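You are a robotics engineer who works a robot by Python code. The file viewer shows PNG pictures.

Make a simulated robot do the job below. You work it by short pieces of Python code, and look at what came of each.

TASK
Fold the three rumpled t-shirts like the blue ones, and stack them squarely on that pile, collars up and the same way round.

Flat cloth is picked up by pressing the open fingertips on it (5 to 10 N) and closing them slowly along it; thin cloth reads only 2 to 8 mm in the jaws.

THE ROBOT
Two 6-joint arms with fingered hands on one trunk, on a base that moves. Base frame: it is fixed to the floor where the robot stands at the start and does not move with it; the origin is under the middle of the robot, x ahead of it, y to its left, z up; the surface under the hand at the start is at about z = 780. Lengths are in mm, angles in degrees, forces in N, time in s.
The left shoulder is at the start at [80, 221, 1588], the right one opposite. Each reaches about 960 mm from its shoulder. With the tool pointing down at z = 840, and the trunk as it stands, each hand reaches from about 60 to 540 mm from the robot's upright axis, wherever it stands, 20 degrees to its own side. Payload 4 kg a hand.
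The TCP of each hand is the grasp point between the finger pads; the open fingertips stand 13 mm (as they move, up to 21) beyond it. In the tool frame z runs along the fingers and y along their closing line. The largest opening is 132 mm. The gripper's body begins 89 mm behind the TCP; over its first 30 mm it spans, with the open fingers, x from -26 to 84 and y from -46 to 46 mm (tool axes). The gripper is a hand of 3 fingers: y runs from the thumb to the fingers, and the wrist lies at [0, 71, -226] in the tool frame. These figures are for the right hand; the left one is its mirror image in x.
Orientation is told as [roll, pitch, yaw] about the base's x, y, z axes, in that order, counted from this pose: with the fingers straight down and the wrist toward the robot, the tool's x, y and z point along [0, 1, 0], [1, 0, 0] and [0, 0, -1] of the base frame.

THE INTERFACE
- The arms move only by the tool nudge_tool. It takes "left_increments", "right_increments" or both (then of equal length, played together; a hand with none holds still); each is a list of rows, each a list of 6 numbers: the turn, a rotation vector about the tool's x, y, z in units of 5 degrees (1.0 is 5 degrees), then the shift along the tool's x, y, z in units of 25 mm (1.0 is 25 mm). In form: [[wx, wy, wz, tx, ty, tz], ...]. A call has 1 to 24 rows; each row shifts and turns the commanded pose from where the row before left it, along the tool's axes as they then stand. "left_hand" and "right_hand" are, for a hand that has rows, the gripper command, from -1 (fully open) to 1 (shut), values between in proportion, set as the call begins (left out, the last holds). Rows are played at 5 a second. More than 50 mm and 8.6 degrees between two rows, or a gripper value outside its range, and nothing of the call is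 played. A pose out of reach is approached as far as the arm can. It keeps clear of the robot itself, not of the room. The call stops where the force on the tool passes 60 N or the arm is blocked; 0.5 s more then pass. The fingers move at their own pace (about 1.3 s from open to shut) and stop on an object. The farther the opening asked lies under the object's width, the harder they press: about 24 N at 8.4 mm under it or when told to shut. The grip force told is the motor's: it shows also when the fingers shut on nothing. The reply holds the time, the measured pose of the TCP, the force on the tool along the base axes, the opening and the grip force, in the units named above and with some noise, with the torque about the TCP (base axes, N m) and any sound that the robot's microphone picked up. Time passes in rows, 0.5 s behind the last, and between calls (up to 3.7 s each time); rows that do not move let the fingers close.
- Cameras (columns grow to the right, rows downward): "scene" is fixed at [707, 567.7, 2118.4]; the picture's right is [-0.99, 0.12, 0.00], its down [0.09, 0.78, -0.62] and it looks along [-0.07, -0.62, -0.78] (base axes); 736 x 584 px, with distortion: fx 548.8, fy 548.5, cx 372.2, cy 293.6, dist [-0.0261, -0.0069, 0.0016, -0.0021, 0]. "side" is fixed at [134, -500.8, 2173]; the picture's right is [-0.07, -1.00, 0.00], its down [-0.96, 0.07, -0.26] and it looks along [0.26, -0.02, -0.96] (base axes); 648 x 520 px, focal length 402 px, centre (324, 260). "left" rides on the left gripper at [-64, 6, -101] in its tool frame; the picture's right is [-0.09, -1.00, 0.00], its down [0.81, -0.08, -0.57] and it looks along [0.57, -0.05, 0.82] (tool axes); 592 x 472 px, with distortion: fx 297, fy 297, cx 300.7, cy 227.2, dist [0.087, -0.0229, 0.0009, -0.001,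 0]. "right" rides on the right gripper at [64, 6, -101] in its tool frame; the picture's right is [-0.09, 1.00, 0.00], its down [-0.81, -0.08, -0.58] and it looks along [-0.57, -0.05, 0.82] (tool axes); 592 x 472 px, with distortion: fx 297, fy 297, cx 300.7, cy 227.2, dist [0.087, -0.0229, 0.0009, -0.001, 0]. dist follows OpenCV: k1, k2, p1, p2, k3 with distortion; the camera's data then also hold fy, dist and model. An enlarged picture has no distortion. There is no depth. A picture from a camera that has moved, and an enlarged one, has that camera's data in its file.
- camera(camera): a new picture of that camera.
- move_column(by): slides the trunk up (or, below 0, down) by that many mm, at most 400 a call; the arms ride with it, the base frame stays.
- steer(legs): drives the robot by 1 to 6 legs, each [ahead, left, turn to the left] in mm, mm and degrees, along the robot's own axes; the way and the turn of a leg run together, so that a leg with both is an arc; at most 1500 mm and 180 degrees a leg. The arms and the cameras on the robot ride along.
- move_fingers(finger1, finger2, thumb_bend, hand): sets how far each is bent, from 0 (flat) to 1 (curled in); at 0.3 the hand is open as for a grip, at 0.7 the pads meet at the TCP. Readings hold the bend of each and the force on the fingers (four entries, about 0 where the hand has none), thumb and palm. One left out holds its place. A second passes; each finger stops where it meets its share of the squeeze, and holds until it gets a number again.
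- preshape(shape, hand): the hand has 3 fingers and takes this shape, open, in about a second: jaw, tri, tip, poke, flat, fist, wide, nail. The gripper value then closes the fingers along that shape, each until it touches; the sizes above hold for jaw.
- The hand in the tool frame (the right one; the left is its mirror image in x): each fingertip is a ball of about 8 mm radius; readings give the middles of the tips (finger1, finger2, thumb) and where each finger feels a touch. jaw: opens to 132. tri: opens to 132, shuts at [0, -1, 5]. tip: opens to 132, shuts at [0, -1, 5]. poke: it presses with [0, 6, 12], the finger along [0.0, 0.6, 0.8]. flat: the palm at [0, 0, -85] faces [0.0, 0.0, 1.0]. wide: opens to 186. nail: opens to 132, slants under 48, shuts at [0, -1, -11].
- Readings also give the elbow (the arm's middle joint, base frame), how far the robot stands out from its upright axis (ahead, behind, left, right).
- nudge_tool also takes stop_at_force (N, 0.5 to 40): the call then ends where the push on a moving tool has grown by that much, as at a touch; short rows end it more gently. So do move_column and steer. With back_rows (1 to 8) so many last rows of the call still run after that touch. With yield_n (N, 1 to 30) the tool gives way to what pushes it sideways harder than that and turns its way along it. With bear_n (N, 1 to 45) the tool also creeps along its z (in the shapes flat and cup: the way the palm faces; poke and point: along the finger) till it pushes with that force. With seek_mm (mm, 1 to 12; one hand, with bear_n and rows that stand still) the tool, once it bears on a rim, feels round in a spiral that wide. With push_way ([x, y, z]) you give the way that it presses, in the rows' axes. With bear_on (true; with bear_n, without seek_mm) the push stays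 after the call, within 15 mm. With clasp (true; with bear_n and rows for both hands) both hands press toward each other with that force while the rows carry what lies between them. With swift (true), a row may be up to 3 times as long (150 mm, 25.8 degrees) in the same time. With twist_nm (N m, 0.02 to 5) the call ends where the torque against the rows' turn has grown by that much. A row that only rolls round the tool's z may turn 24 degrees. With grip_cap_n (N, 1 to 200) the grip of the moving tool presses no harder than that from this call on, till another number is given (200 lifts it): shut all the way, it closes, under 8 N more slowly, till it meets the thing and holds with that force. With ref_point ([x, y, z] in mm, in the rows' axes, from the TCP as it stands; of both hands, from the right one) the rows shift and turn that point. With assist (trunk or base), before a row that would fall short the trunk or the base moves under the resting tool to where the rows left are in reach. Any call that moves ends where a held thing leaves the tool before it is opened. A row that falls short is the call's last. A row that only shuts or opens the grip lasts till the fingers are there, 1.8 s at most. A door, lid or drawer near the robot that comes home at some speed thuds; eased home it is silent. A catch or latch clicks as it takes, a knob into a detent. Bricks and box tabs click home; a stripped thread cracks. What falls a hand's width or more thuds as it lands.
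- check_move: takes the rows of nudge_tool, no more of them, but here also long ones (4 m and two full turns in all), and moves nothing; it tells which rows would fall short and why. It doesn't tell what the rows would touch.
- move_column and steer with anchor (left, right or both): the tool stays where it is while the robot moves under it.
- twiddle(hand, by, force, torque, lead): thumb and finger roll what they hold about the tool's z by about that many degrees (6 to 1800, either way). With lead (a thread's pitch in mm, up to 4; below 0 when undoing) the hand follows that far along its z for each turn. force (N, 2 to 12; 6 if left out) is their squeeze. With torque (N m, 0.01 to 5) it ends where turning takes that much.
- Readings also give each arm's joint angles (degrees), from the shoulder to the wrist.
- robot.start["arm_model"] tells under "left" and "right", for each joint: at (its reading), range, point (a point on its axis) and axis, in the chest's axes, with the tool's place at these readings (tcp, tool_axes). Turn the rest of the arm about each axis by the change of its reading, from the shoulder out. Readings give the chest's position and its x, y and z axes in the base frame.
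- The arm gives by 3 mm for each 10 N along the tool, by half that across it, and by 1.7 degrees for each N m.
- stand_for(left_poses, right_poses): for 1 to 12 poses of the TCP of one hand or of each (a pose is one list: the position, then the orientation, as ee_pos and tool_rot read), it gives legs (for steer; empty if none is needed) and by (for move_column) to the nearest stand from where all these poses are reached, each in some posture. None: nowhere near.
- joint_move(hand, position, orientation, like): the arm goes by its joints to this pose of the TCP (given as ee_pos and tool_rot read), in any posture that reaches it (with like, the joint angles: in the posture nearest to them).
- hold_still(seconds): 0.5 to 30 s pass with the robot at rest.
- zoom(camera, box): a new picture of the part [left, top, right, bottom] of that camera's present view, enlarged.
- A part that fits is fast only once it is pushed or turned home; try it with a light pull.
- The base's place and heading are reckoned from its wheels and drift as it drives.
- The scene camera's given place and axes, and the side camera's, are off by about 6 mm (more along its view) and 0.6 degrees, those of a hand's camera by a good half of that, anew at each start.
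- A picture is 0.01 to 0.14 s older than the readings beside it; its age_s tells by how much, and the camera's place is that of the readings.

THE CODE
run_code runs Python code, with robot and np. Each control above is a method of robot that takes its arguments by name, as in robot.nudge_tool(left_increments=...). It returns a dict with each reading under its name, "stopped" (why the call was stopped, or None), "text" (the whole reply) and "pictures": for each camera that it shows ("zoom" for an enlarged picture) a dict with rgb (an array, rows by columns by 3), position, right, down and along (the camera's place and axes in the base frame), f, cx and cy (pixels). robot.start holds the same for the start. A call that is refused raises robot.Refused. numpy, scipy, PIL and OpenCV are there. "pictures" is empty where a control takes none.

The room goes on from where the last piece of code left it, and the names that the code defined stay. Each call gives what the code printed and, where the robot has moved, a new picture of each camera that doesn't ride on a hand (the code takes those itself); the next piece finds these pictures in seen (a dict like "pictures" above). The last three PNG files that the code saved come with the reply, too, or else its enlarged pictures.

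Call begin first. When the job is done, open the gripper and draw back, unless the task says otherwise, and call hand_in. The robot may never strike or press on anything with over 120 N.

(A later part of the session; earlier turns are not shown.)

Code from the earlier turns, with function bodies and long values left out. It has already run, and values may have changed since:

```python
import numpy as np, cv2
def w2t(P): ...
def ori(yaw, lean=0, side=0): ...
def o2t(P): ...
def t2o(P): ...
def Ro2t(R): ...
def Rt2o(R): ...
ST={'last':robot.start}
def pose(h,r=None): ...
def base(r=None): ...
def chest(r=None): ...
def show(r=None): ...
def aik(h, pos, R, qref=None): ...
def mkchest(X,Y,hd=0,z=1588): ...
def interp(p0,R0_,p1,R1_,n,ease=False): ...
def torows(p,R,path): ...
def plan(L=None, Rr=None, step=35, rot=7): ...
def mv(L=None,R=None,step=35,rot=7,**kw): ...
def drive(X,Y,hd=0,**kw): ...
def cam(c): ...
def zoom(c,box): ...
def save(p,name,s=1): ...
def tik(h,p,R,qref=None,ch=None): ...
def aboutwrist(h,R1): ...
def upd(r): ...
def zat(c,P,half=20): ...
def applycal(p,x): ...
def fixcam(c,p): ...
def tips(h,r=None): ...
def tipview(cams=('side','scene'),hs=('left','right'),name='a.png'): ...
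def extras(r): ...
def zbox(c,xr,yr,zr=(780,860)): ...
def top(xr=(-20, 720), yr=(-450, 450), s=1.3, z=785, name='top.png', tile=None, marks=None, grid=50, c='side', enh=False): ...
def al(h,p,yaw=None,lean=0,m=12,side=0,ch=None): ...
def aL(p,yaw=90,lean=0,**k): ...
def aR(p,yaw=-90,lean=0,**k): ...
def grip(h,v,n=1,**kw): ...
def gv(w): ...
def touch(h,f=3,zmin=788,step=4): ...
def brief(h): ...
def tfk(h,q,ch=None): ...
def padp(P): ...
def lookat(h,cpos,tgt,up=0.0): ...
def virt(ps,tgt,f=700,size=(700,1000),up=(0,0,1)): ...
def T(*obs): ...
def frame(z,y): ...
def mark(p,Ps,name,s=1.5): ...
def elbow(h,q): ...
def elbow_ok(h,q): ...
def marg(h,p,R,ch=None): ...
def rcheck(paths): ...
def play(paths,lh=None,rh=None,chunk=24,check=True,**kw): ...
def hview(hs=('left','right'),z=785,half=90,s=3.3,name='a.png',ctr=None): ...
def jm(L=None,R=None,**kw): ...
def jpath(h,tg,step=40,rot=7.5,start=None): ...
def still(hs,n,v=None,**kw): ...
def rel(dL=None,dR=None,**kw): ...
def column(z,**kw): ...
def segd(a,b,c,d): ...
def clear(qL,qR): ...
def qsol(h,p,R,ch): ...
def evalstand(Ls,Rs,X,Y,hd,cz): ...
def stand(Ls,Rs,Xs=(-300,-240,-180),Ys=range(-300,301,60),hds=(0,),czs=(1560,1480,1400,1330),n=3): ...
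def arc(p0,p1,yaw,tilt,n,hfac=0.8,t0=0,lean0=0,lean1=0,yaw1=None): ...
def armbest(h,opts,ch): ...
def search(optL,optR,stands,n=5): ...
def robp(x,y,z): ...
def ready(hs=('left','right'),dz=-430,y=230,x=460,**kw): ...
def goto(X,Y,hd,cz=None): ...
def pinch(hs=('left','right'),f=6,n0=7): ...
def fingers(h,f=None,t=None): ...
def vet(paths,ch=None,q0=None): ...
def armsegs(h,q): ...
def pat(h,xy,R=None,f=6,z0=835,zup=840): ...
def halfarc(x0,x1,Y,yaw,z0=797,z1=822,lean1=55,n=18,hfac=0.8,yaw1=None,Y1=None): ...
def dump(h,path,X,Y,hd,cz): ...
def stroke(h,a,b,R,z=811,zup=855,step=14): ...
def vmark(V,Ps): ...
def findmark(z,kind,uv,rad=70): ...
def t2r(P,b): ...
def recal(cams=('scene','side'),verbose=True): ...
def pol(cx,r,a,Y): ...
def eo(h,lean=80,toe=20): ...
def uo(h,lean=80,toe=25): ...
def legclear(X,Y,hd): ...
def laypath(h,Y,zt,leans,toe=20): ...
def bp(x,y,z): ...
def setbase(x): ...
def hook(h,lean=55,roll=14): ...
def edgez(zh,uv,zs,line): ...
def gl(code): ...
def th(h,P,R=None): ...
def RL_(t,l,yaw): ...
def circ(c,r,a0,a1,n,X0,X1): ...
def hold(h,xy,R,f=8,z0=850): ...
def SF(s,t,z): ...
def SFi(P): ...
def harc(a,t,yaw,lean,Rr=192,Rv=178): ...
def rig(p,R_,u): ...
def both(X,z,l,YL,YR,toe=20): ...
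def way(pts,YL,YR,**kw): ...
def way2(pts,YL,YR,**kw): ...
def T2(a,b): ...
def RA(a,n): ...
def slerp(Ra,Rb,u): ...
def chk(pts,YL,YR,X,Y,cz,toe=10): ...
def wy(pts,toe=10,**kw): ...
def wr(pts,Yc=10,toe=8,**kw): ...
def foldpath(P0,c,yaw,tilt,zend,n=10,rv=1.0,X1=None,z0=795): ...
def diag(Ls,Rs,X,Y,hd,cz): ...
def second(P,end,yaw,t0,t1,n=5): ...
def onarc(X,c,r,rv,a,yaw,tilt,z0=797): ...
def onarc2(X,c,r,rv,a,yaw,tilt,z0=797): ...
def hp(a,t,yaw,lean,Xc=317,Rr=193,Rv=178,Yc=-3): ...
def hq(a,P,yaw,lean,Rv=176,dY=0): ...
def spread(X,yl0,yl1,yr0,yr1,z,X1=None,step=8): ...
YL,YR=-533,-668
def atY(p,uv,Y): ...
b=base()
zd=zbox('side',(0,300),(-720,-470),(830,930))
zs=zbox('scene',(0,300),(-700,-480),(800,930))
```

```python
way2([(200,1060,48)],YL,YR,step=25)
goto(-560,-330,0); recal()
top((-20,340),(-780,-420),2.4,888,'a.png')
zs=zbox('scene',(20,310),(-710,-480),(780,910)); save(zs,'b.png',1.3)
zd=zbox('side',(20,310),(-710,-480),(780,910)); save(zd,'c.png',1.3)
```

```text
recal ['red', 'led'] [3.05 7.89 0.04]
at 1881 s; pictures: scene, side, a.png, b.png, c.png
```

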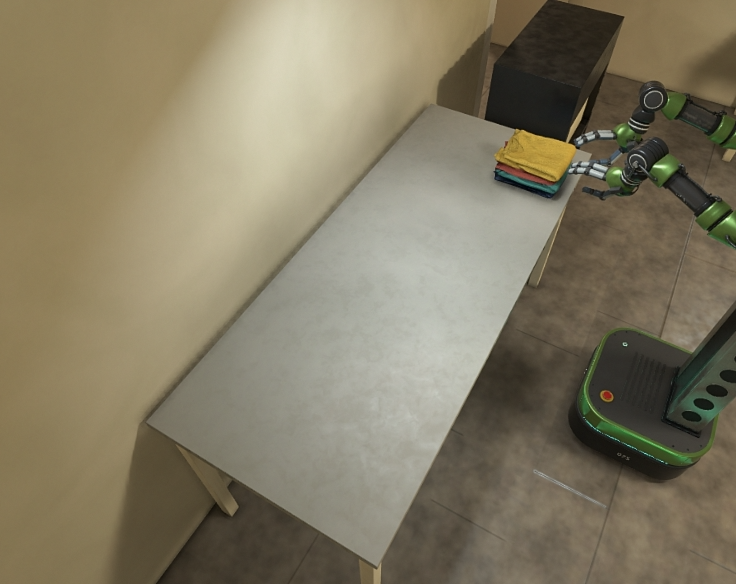

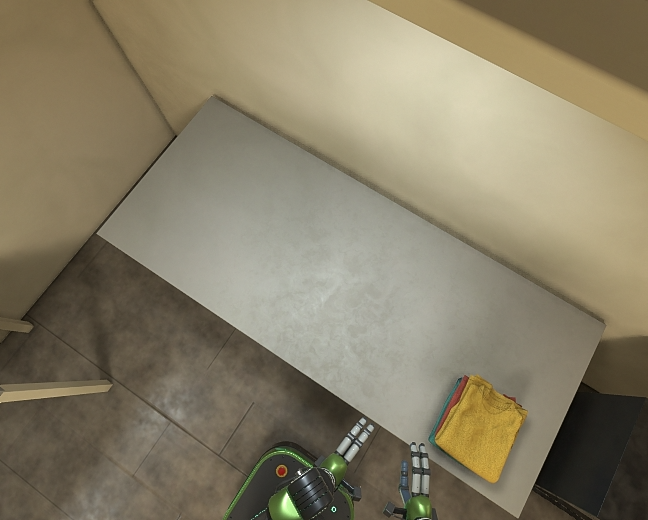

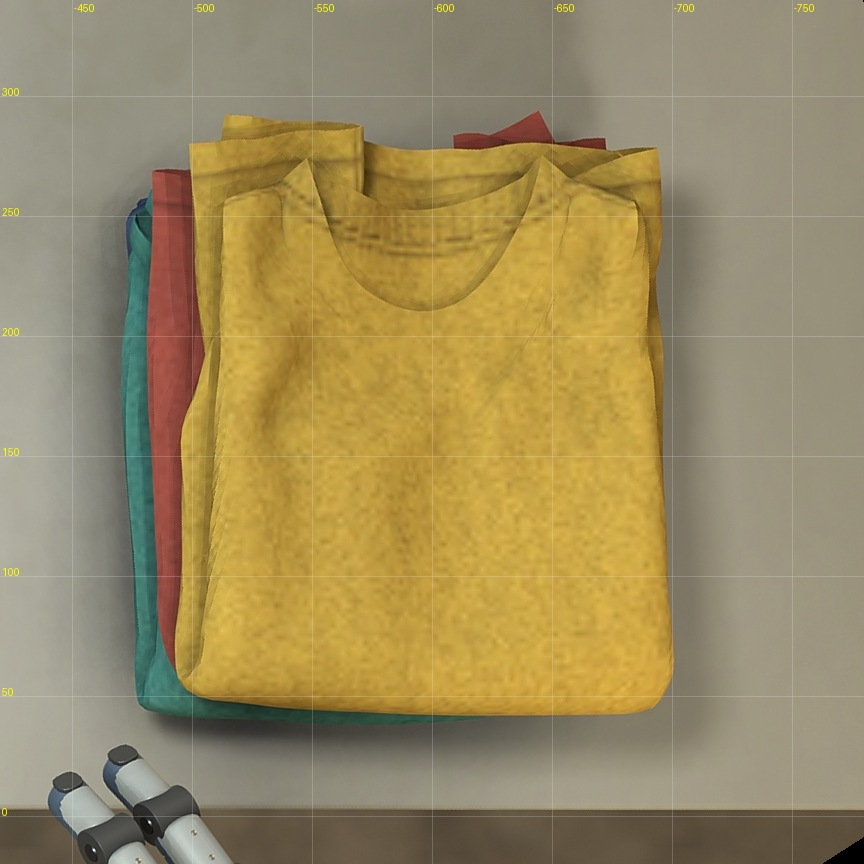

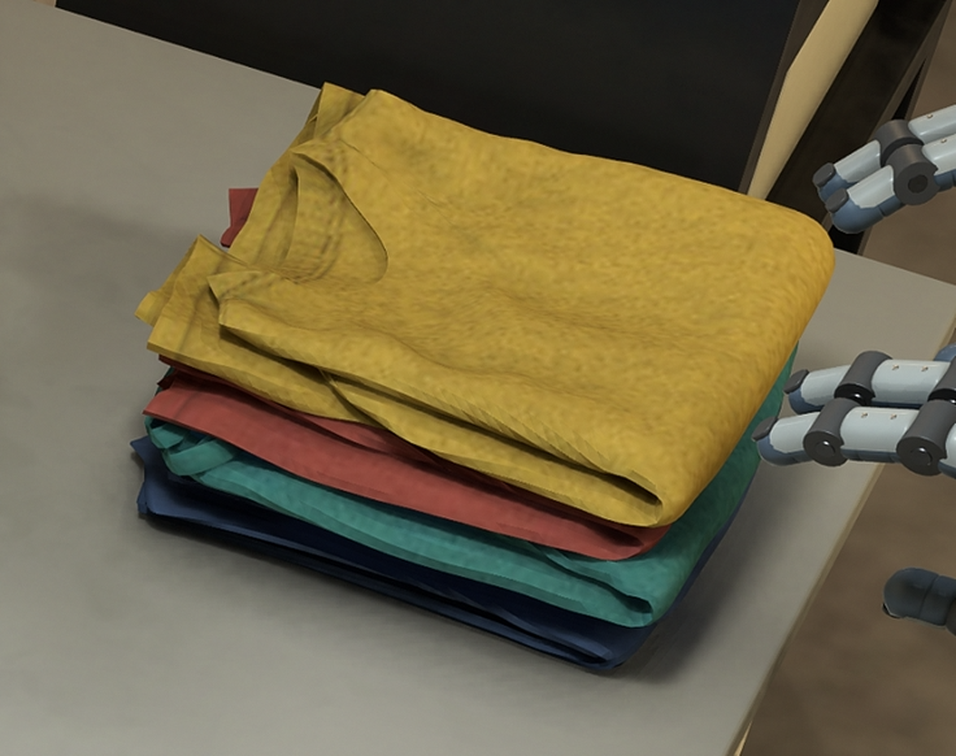

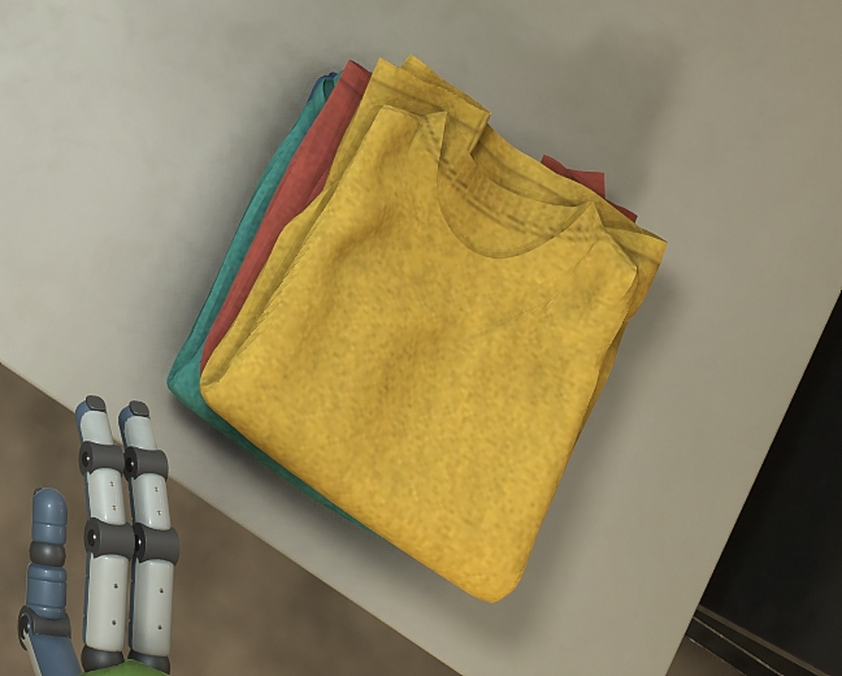

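```python
s=1.3
print('L collar tip'); T((zs,(207/s,277/s)),(zd,(446/s,112/s)))
print('R collar tip'); T((zs,(293/s,151/s)),(zd,(594/s,204/s)))
print('L shoulder'); T((zs,(219/s,326/s)),(zd,(383/s,106/s)))
print('R shoulder'); T((zs,(373/s,90/s)),(zd,(637/s,268/s)))
print('neckline'); T((zs,(386/s,255/s)),(zd,(487/s,257/s)))
print('L hem'); T((zs,(147/s,347/s)),(zd,(380/s,58/s)))
print('R hem'); T((zs,(324/s,83/s)),(zd,(666/s,241/s)))
print('L fold'); T((zs,(662/s,505/s)),(zd,(211/s,388/s)))
```

```text
L collar tip
[ 275. -550.  882.] [0.6 0.6]
R collar tip
[ 275. -649.  884.] [0. 0.]
L shoulder
[ 256. -514.  887.] [0.6 0.6]
R shoulder
[ 253. -676.  906.] [0.4 0.4]
neckline
[ 215. -611.  875.] [1.2 1.2]
L hem
[ 283. -503.  873.] [0.2 0.2]
R hem
[ 278. -690.  893.] [0.2 0.2]
L fold
[  59. -504.  879.] [0.4 0.4]
at 1881 s; pictures: none, as the robot has not moved
```

```python
b=base(); B=np.array([b[0],b[1],0])
jm(L=(B+np.array([470,-70,1060]),ori(90,25,-4)),R=(B+np.array([470,-260,1060]),ori(-90,25,4)),lh=1,rh=1)
goto(-260,-450,-12,1580); recal(); b=base(); setbase((b[0],b[1],b[2]-0.2))
RLc=ori(95,8,-8); RRc=ori(-95,8,8)
print(evalstand([(np.array([x,-535,888.]),RLc) for x in (195,260)],[(np.array([x,-660,895.]),RRc) for x in (195,260)],b[0],b[1],b[2],1580))
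jm(L=((198,-535,950),RLc),R=((198,-660,955),RRc))
mv(L=[((198,-535,905),RLc),((200,-535,885),RLc)],R=[((198,-660,912),RRc),((200,-660,890),RRc)],step=8)
brief('left'); brief('right')
mv(L=[((226,-535,886),RLc)],R=[((226,-660,893),RRc)],step=4)
brief('left'); brief('right')
mv(L=[((228,-535,915),RLc),((215,-530,960),RLc)],R=[((228,-660,922),RRc),((215,-665,965),RRc)],step=12)
zs=zbox('scene',(20,310),(-710,-480),(780,910)); save(zs,'b.png',1.3)
zd=zbox('side',(20,310),(-710,-480),(780,910)); save(zd,'c.png',1.3)
```

```text
recal ['red', 'led'] [-5.7  -3.78 -0.02]
(np.float64(32.46484965148841), np.float64(71.75737855307113))
    left t 1896.3 [ 199.9 -535.7  886.1] F [ 0.1 -0.4  0.5] w 0.0 g 12.1 [0.0, 0.0, 0.0, 0.1, 0.0, 0.1]
    right t 1896.3 [ 200.4 -660.4  891.9] F [-0.3  0.8  0.8] w 0.1 g 12.3 [0.1, 0.0, 0.0, 0.0, 0.0, 0.1]
    left t 1898.8 [ 226.5 -536.3  884.8] F [ 1.   0.1 -0.9] w 0.0 g 12.0 [0.0, 0.0, 0.1, 0.1, 0.0, 0.0]
    right t 1898.8 [ 226.6 -660.2  891.9] F [-0.5  0.   0. ] w 0.1 g 11.9 [0.0, 0.0, 0.0, 0.0, 0.0, 0.0]
at 1902 s; pictures: scene, side, b.png, c.png
```

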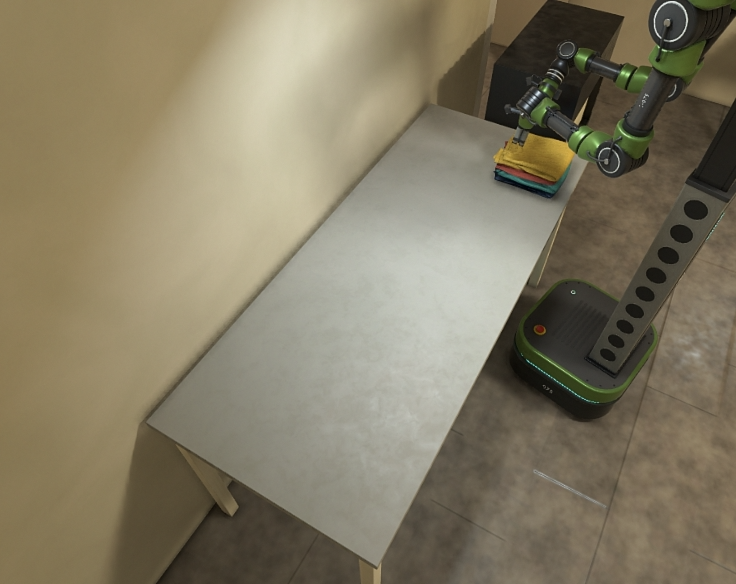

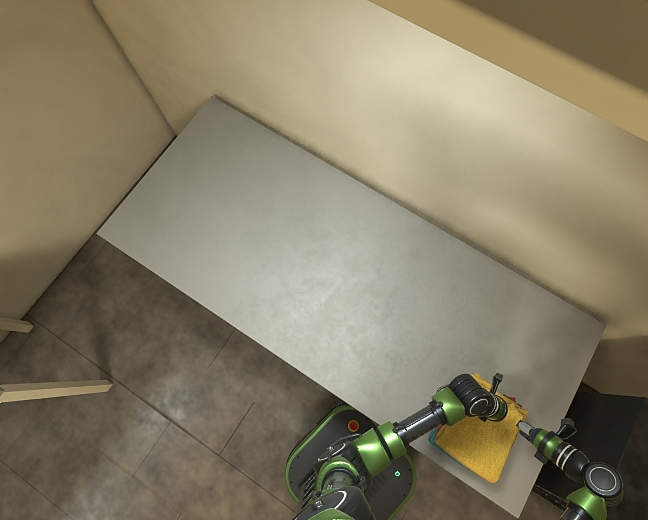

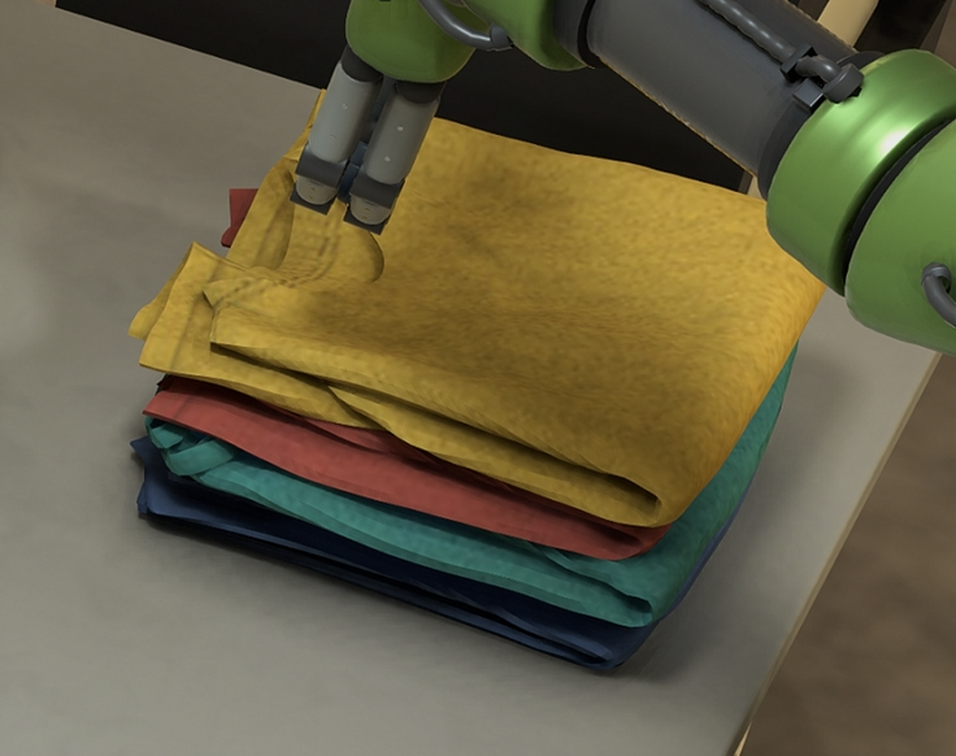

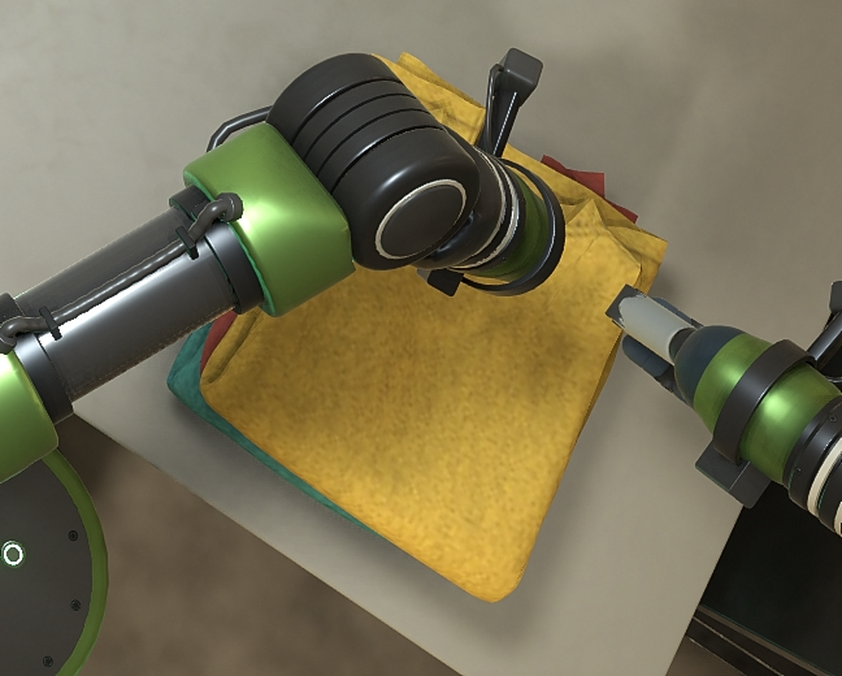

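```python
RLc=ori(92,6,-5); RRc=ori(-92,6,5)
mv(L=[((245,-530,930),RLc)],R=[((245,-668,935),RRc)],step=20)
mv(L=[((245,-530,868),RLc)],R=[((245,-668,872),RRc)],step=5,stop_at_force=4)
brief('left'); brief('right')
mv(L=[((245,-530,930),RLc),((215,-525,1010),ori(92,22,-5))],R=[((245,-668,935),RRc),((215,-673,1010),ori(-92,22,5))],step=14)
grip(['left','right'],gv(60),2)
goto(-600,-250,0); recal()
top((-20,340),(-780,-420),2.4,882,'a.png')
zs=zbox('scene',(20,310),(-710,-480),(780,910)); save(zs,'b.png',1.3)
zd=zbox('side',(20,310),(-710,-480),(780,910)); save(zd,'c.png',1.3); show()
```

```text
left t 1905.8 [ 243.8 -529.6  869.9] F [1.6 0.1 1.2] w 0.0 g 11.5 [0.1, 0.1, 0.0, 0.0, 0.1, 0.0]
    right t 1905.8 [ 245.1 -668.6  872.3] F [-0.5 -0.3  0.7] w 0.1 g 11.9 [0.0, 0.0, 0.0, 0.1, 0.0, 0.0]
recal ['red', 'led'] [ 4.89  3.65 -0.02]
t=1913.8 stopped: None base [-5.971e+02 -2.476e+02  4.000e-01] chestz 1582.5
  left [-110.4 -211.9 1007.6] rpy [-22.   6. 102.] F [0.3 0.4 0.3] w 59.8 g 0.2 q [-21  -9 106  31 -57 109]
  right [ -77.6 -358.5 1008.6] rpy [ 22.   5. -78.] F [0.2 0.1 0.4] w 59.7 g 0.0 q [  0  -1  99  49 -87  73]
at 1914 s; pictures: scene, side, a.png, b.png, c.png
```

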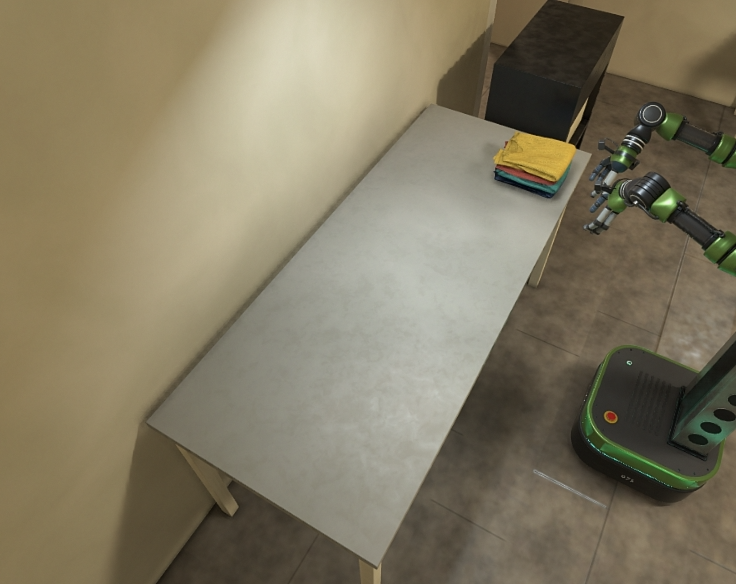

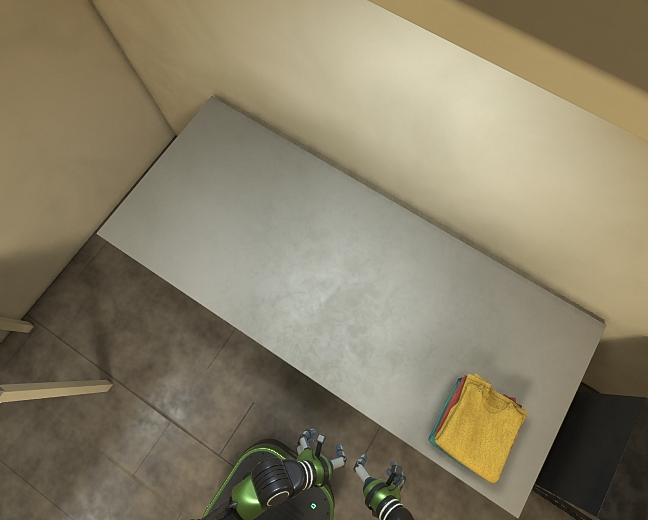

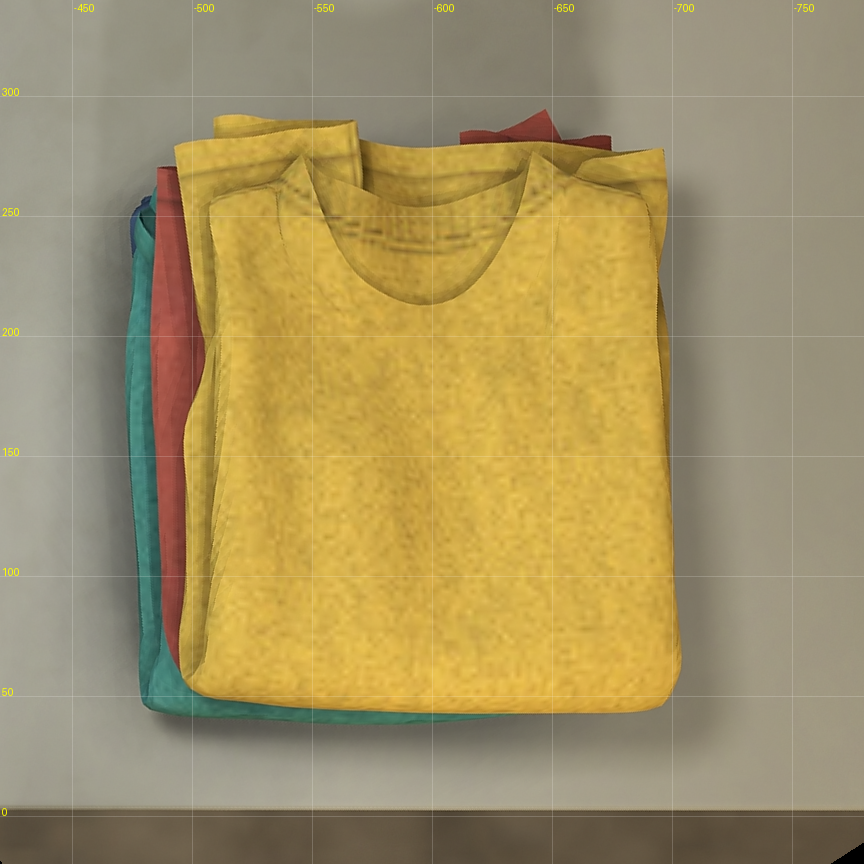

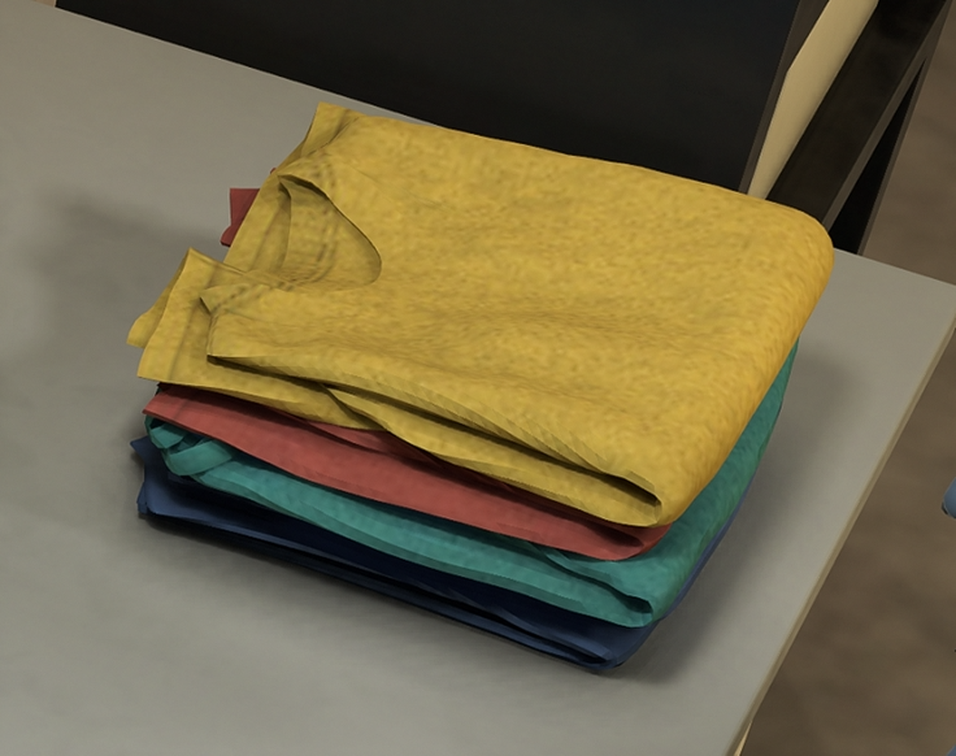

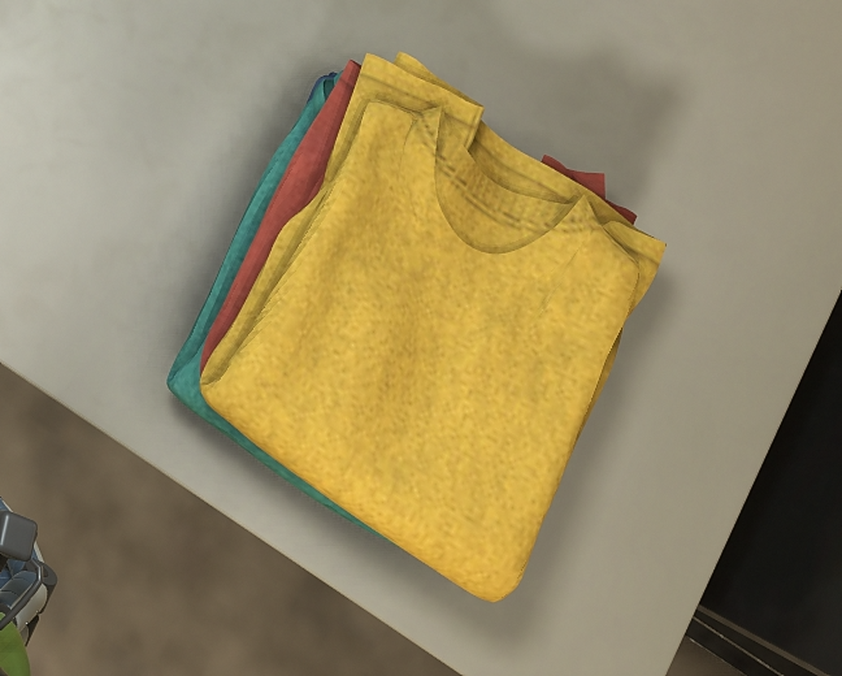

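```python
goto(-620,-480,0)
p,R_=lookat('right',np.array([-260,-640,930.]),(160,-600,830)); print(p.round())
jm(R=(p,R_),rh=-1); still(['right'],4)
pr=cam('right'); z=zoom('right',[170,120,430,330]); v=virt([pr,z],(160,-600,830),f=1000,size=(950,620)); save(v,'a.png')
goto(-760,-380,0)
grip(['left','right'],-1,3)
upd(robot.hold_still(seconds=5))
top((-20,340),(-780,-420),2.4,882,'b.png'); show()
```

```text
[-145. -624.  902.]
t=1929.6 stopped: None base [-7.599e+02 -3.747e+02  6.000e-01] chestz 1581.7
  left [-275.7 -344.2 1010. ] rpy [-22.   5. 103.] F [ 0.2 -0.6  0.2] w 130.1 g 0.1 q [-21  -9 106  31 -57 109]
  right [-286.9 -526.3  902. ] rpy [  9. -78.  32.] F [ 0.3  0.3 -0.3] w 131.8 g 0.0 q [ 15 -12  75  44 -50 -81]
at 1930 s; pictures: scene, side, a.png, b.png
```

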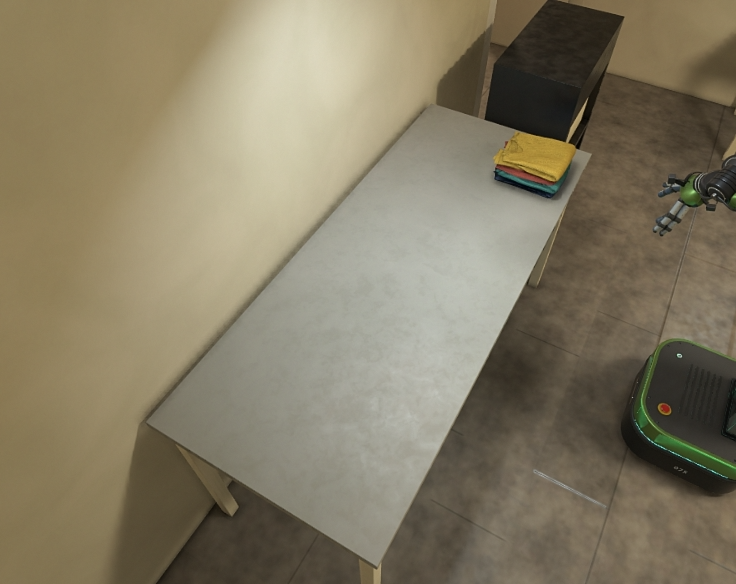

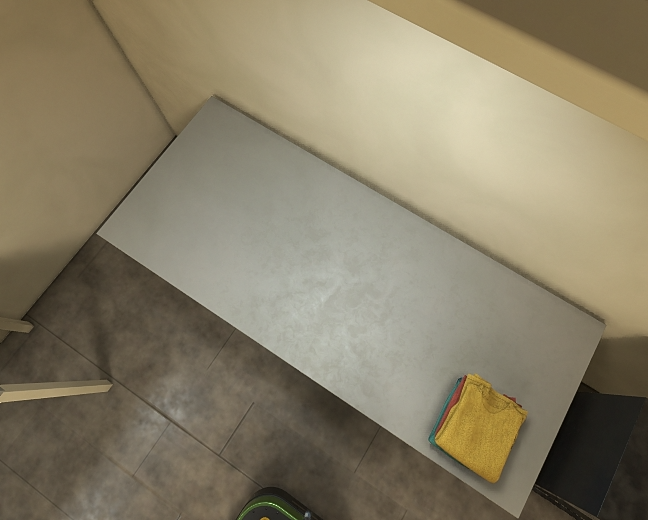

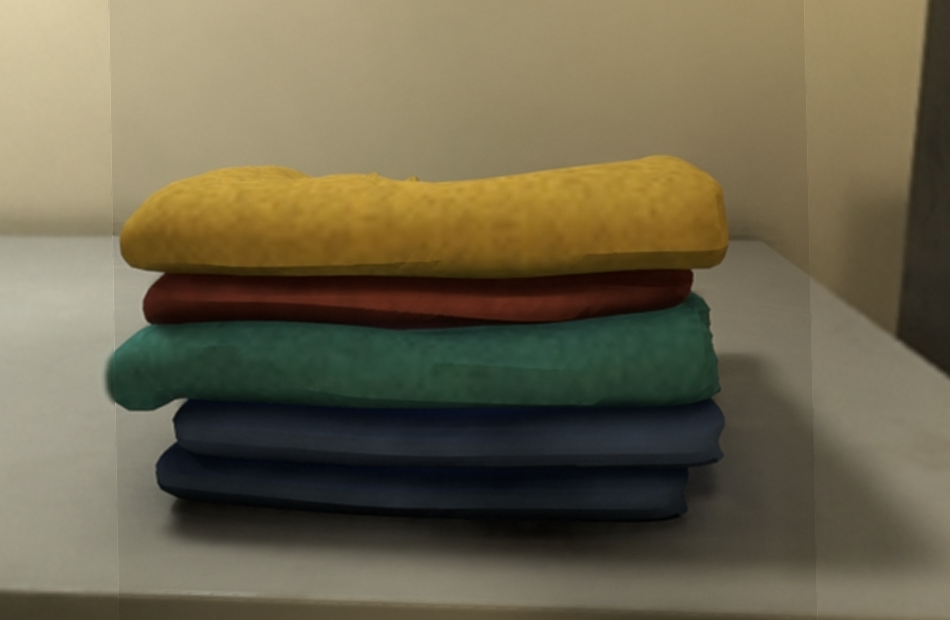

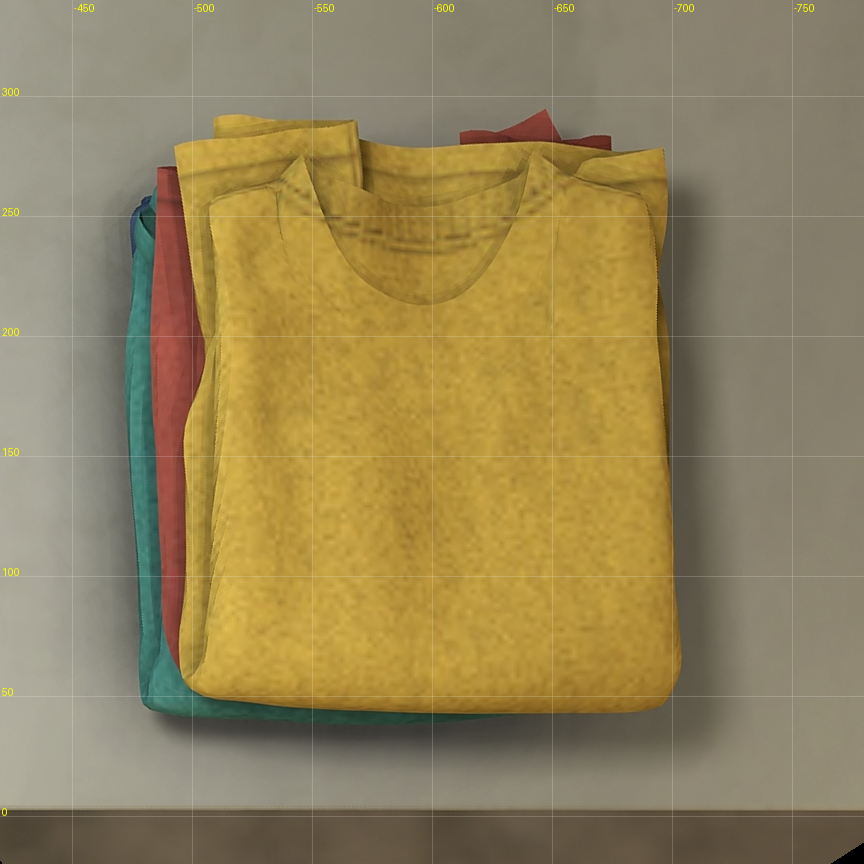

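Request:
hand_in()

```text
Handed in.
```

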